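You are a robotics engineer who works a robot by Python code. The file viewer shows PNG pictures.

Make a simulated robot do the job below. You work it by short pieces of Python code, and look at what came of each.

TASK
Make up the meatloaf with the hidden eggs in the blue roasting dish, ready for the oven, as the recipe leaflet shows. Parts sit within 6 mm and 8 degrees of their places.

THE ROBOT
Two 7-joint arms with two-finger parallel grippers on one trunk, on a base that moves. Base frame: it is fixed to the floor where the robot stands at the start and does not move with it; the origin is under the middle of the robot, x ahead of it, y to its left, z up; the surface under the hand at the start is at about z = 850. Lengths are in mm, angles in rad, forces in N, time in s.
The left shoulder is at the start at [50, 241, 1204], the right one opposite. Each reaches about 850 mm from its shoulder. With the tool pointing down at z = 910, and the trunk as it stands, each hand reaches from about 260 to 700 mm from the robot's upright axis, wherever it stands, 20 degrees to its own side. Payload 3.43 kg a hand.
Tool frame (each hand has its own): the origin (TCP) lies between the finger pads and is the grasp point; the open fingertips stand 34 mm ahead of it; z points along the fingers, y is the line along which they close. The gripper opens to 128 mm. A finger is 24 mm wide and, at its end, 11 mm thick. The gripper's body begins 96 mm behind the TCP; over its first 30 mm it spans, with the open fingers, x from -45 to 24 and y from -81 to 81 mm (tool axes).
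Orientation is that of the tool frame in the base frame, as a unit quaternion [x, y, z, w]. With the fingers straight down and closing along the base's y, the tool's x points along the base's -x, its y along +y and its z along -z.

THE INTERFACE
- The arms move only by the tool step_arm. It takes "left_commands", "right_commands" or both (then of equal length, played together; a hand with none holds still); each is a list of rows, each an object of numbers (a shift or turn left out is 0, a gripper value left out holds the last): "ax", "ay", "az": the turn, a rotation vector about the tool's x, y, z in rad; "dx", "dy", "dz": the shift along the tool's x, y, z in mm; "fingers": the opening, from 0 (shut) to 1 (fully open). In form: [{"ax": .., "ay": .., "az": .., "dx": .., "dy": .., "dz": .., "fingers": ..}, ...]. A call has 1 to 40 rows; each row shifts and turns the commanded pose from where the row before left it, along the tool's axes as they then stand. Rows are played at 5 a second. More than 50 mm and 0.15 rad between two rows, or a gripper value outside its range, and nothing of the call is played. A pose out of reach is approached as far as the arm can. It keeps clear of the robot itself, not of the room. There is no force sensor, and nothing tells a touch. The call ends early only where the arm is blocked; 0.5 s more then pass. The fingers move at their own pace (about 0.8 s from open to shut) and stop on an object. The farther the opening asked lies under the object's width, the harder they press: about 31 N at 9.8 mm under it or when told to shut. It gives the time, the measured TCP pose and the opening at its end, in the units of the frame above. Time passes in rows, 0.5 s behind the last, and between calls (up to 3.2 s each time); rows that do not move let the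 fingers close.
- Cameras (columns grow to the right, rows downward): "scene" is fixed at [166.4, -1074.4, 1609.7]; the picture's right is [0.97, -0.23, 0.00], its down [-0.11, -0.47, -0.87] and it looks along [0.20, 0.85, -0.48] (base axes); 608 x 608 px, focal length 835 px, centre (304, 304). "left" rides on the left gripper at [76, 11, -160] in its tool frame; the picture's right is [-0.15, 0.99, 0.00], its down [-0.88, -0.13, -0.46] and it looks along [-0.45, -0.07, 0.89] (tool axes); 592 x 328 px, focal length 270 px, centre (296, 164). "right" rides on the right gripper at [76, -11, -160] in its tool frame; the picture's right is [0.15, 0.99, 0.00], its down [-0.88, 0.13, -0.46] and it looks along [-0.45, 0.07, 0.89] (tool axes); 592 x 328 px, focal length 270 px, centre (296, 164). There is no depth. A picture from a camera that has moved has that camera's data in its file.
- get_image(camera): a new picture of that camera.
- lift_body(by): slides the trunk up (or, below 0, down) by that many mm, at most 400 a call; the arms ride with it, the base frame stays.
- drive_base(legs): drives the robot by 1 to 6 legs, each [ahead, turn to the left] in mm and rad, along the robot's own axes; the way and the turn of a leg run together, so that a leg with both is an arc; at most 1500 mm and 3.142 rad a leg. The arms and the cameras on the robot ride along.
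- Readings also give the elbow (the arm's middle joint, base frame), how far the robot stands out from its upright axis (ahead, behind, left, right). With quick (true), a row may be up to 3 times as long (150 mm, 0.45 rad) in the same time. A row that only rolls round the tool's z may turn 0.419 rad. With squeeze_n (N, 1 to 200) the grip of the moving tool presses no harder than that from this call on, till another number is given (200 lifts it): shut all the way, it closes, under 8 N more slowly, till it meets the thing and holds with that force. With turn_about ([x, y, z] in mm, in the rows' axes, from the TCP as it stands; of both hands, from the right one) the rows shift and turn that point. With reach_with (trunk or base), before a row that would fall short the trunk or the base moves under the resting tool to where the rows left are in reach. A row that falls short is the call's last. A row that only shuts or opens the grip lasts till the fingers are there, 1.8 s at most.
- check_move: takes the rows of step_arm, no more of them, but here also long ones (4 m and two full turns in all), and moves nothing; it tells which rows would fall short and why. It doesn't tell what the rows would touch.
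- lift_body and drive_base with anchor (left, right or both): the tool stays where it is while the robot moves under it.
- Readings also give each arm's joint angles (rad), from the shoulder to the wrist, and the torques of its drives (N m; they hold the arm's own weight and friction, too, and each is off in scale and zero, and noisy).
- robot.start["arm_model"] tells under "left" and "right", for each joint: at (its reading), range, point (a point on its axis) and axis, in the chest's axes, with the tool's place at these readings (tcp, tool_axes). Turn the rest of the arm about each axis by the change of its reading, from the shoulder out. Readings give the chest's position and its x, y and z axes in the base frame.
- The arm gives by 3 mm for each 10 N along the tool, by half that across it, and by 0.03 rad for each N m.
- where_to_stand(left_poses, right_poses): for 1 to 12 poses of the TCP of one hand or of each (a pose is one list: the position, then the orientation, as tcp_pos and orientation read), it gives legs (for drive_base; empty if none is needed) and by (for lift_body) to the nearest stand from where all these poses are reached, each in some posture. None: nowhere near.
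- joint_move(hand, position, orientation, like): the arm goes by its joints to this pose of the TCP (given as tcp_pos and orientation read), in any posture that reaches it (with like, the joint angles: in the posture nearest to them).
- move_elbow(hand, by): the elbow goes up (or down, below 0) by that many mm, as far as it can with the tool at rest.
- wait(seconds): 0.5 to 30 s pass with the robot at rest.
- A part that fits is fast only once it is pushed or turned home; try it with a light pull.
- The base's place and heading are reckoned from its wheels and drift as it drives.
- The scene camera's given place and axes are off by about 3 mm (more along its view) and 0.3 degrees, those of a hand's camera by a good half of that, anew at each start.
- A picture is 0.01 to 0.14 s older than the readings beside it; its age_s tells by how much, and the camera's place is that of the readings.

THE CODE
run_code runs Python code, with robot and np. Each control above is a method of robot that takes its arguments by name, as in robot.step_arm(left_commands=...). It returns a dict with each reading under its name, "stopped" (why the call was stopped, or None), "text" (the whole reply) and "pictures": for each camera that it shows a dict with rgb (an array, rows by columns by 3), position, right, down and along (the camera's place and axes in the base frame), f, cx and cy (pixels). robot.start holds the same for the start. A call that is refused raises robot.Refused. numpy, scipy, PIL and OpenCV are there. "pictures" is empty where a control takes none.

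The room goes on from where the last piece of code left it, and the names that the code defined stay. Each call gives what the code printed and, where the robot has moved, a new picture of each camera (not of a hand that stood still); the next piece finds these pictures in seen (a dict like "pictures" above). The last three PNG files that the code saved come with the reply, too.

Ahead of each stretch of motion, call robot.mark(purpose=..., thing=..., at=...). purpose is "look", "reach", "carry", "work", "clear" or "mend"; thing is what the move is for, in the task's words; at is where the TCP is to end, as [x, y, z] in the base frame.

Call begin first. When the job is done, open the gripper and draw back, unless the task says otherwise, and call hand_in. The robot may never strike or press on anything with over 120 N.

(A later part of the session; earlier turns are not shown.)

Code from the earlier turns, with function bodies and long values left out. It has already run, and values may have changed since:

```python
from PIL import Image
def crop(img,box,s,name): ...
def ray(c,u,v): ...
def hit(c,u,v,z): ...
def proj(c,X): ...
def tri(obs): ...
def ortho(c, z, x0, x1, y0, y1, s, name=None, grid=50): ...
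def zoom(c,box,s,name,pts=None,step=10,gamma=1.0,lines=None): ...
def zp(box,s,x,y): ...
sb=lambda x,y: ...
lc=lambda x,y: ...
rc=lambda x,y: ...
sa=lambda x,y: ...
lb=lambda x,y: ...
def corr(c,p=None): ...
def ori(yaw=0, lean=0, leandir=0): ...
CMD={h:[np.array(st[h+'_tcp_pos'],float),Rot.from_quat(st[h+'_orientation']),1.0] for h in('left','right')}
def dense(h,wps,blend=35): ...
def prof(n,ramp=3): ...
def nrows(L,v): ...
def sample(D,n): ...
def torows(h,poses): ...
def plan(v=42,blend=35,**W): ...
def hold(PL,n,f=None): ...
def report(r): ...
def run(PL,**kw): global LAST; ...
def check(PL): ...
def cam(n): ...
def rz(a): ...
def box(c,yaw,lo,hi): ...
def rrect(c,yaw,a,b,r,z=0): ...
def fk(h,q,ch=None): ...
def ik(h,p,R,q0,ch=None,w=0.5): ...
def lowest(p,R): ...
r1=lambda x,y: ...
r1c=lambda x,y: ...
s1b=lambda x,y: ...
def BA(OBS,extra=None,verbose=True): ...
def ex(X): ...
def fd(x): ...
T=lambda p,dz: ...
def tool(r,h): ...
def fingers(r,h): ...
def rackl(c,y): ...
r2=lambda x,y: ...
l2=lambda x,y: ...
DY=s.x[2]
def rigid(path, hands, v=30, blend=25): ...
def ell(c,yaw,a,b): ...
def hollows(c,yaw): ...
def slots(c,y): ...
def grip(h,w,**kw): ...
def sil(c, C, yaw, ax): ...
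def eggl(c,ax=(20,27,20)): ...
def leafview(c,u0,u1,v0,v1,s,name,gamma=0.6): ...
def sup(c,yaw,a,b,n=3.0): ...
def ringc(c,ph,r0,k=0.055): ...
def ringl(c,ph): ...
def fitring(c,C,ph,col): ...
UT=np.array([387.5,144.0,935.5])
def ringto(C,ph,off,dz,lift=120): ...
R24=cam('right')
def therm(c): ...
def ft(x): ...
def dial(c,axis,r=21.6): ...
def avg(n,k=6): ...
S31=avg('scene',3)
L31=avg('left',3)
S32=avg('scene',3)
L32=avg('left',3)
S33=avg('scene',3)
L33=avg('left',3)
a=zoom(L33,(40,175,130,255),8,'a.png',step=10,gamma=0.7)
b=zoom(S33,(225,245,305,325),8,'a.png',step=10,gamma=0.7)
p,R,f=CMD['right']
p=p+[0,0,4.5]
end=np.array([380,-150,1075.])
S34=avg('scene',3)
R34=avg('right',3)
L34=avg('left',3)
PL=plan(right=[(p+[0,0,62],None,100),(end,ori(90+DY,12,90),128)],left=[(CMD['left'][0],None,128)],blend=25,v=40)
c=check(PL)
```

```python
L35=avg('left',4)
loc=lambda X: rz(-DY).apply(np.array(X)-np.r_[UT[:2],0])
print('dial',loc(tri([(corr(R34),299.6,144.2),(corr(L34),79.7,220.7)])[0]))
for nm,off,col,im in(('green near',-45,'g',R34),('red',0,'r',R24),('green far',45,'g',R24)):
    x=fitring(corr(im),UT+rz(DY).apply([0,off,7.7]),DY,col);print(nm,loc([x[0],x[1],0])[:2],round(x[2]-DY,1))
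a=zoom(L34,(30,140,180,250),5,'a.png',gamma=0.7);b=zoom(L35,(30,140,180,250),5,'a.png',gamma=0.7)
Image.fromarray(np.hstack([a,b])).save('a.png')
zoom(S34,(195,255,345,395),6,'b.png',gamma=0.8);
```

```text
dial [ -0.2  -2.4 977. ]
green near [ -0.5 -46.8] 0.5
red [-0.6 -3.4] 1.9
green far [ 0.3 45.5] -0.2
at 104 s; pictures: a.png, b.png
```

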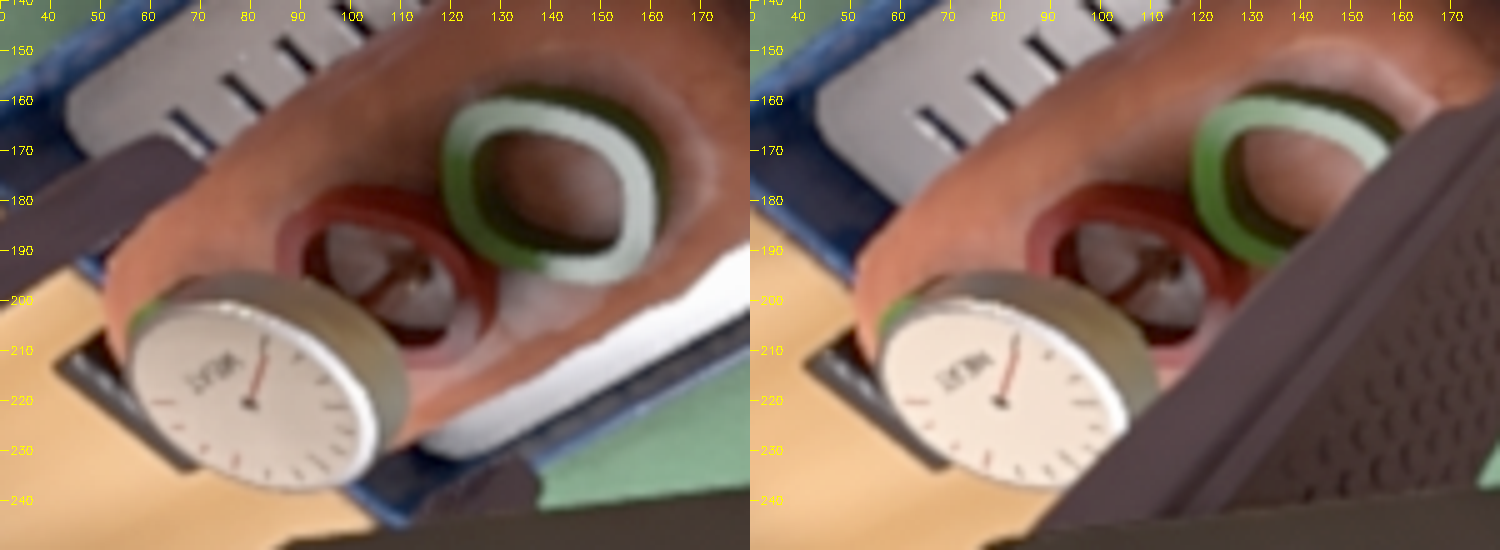

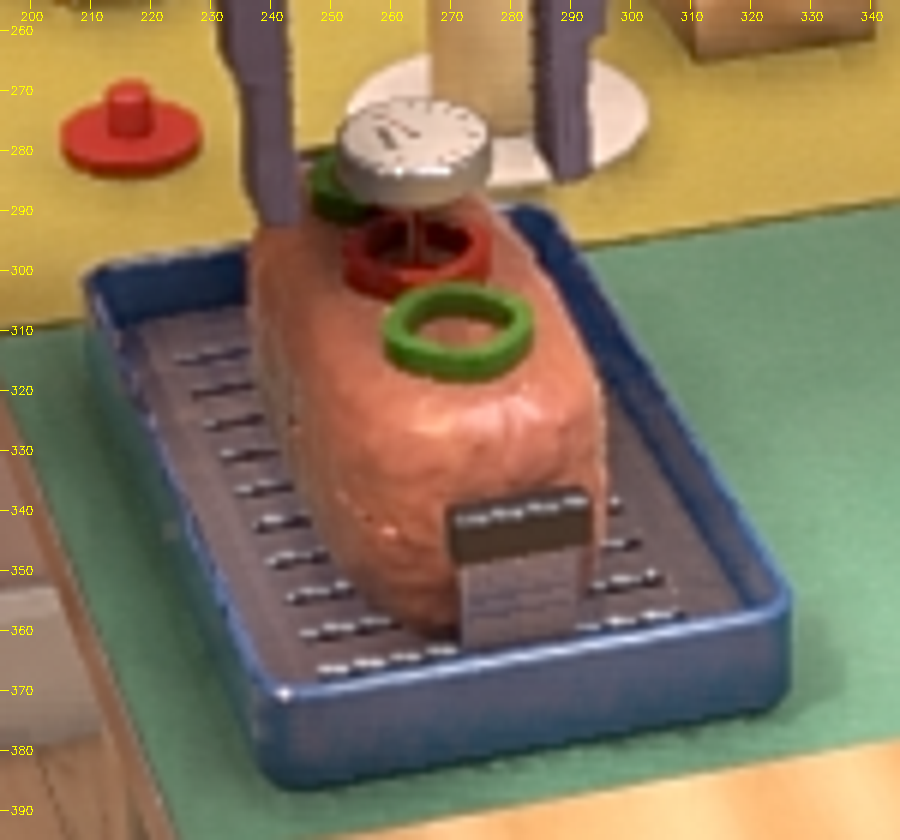

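Request:
hand_in()

```text
Handed in.
```

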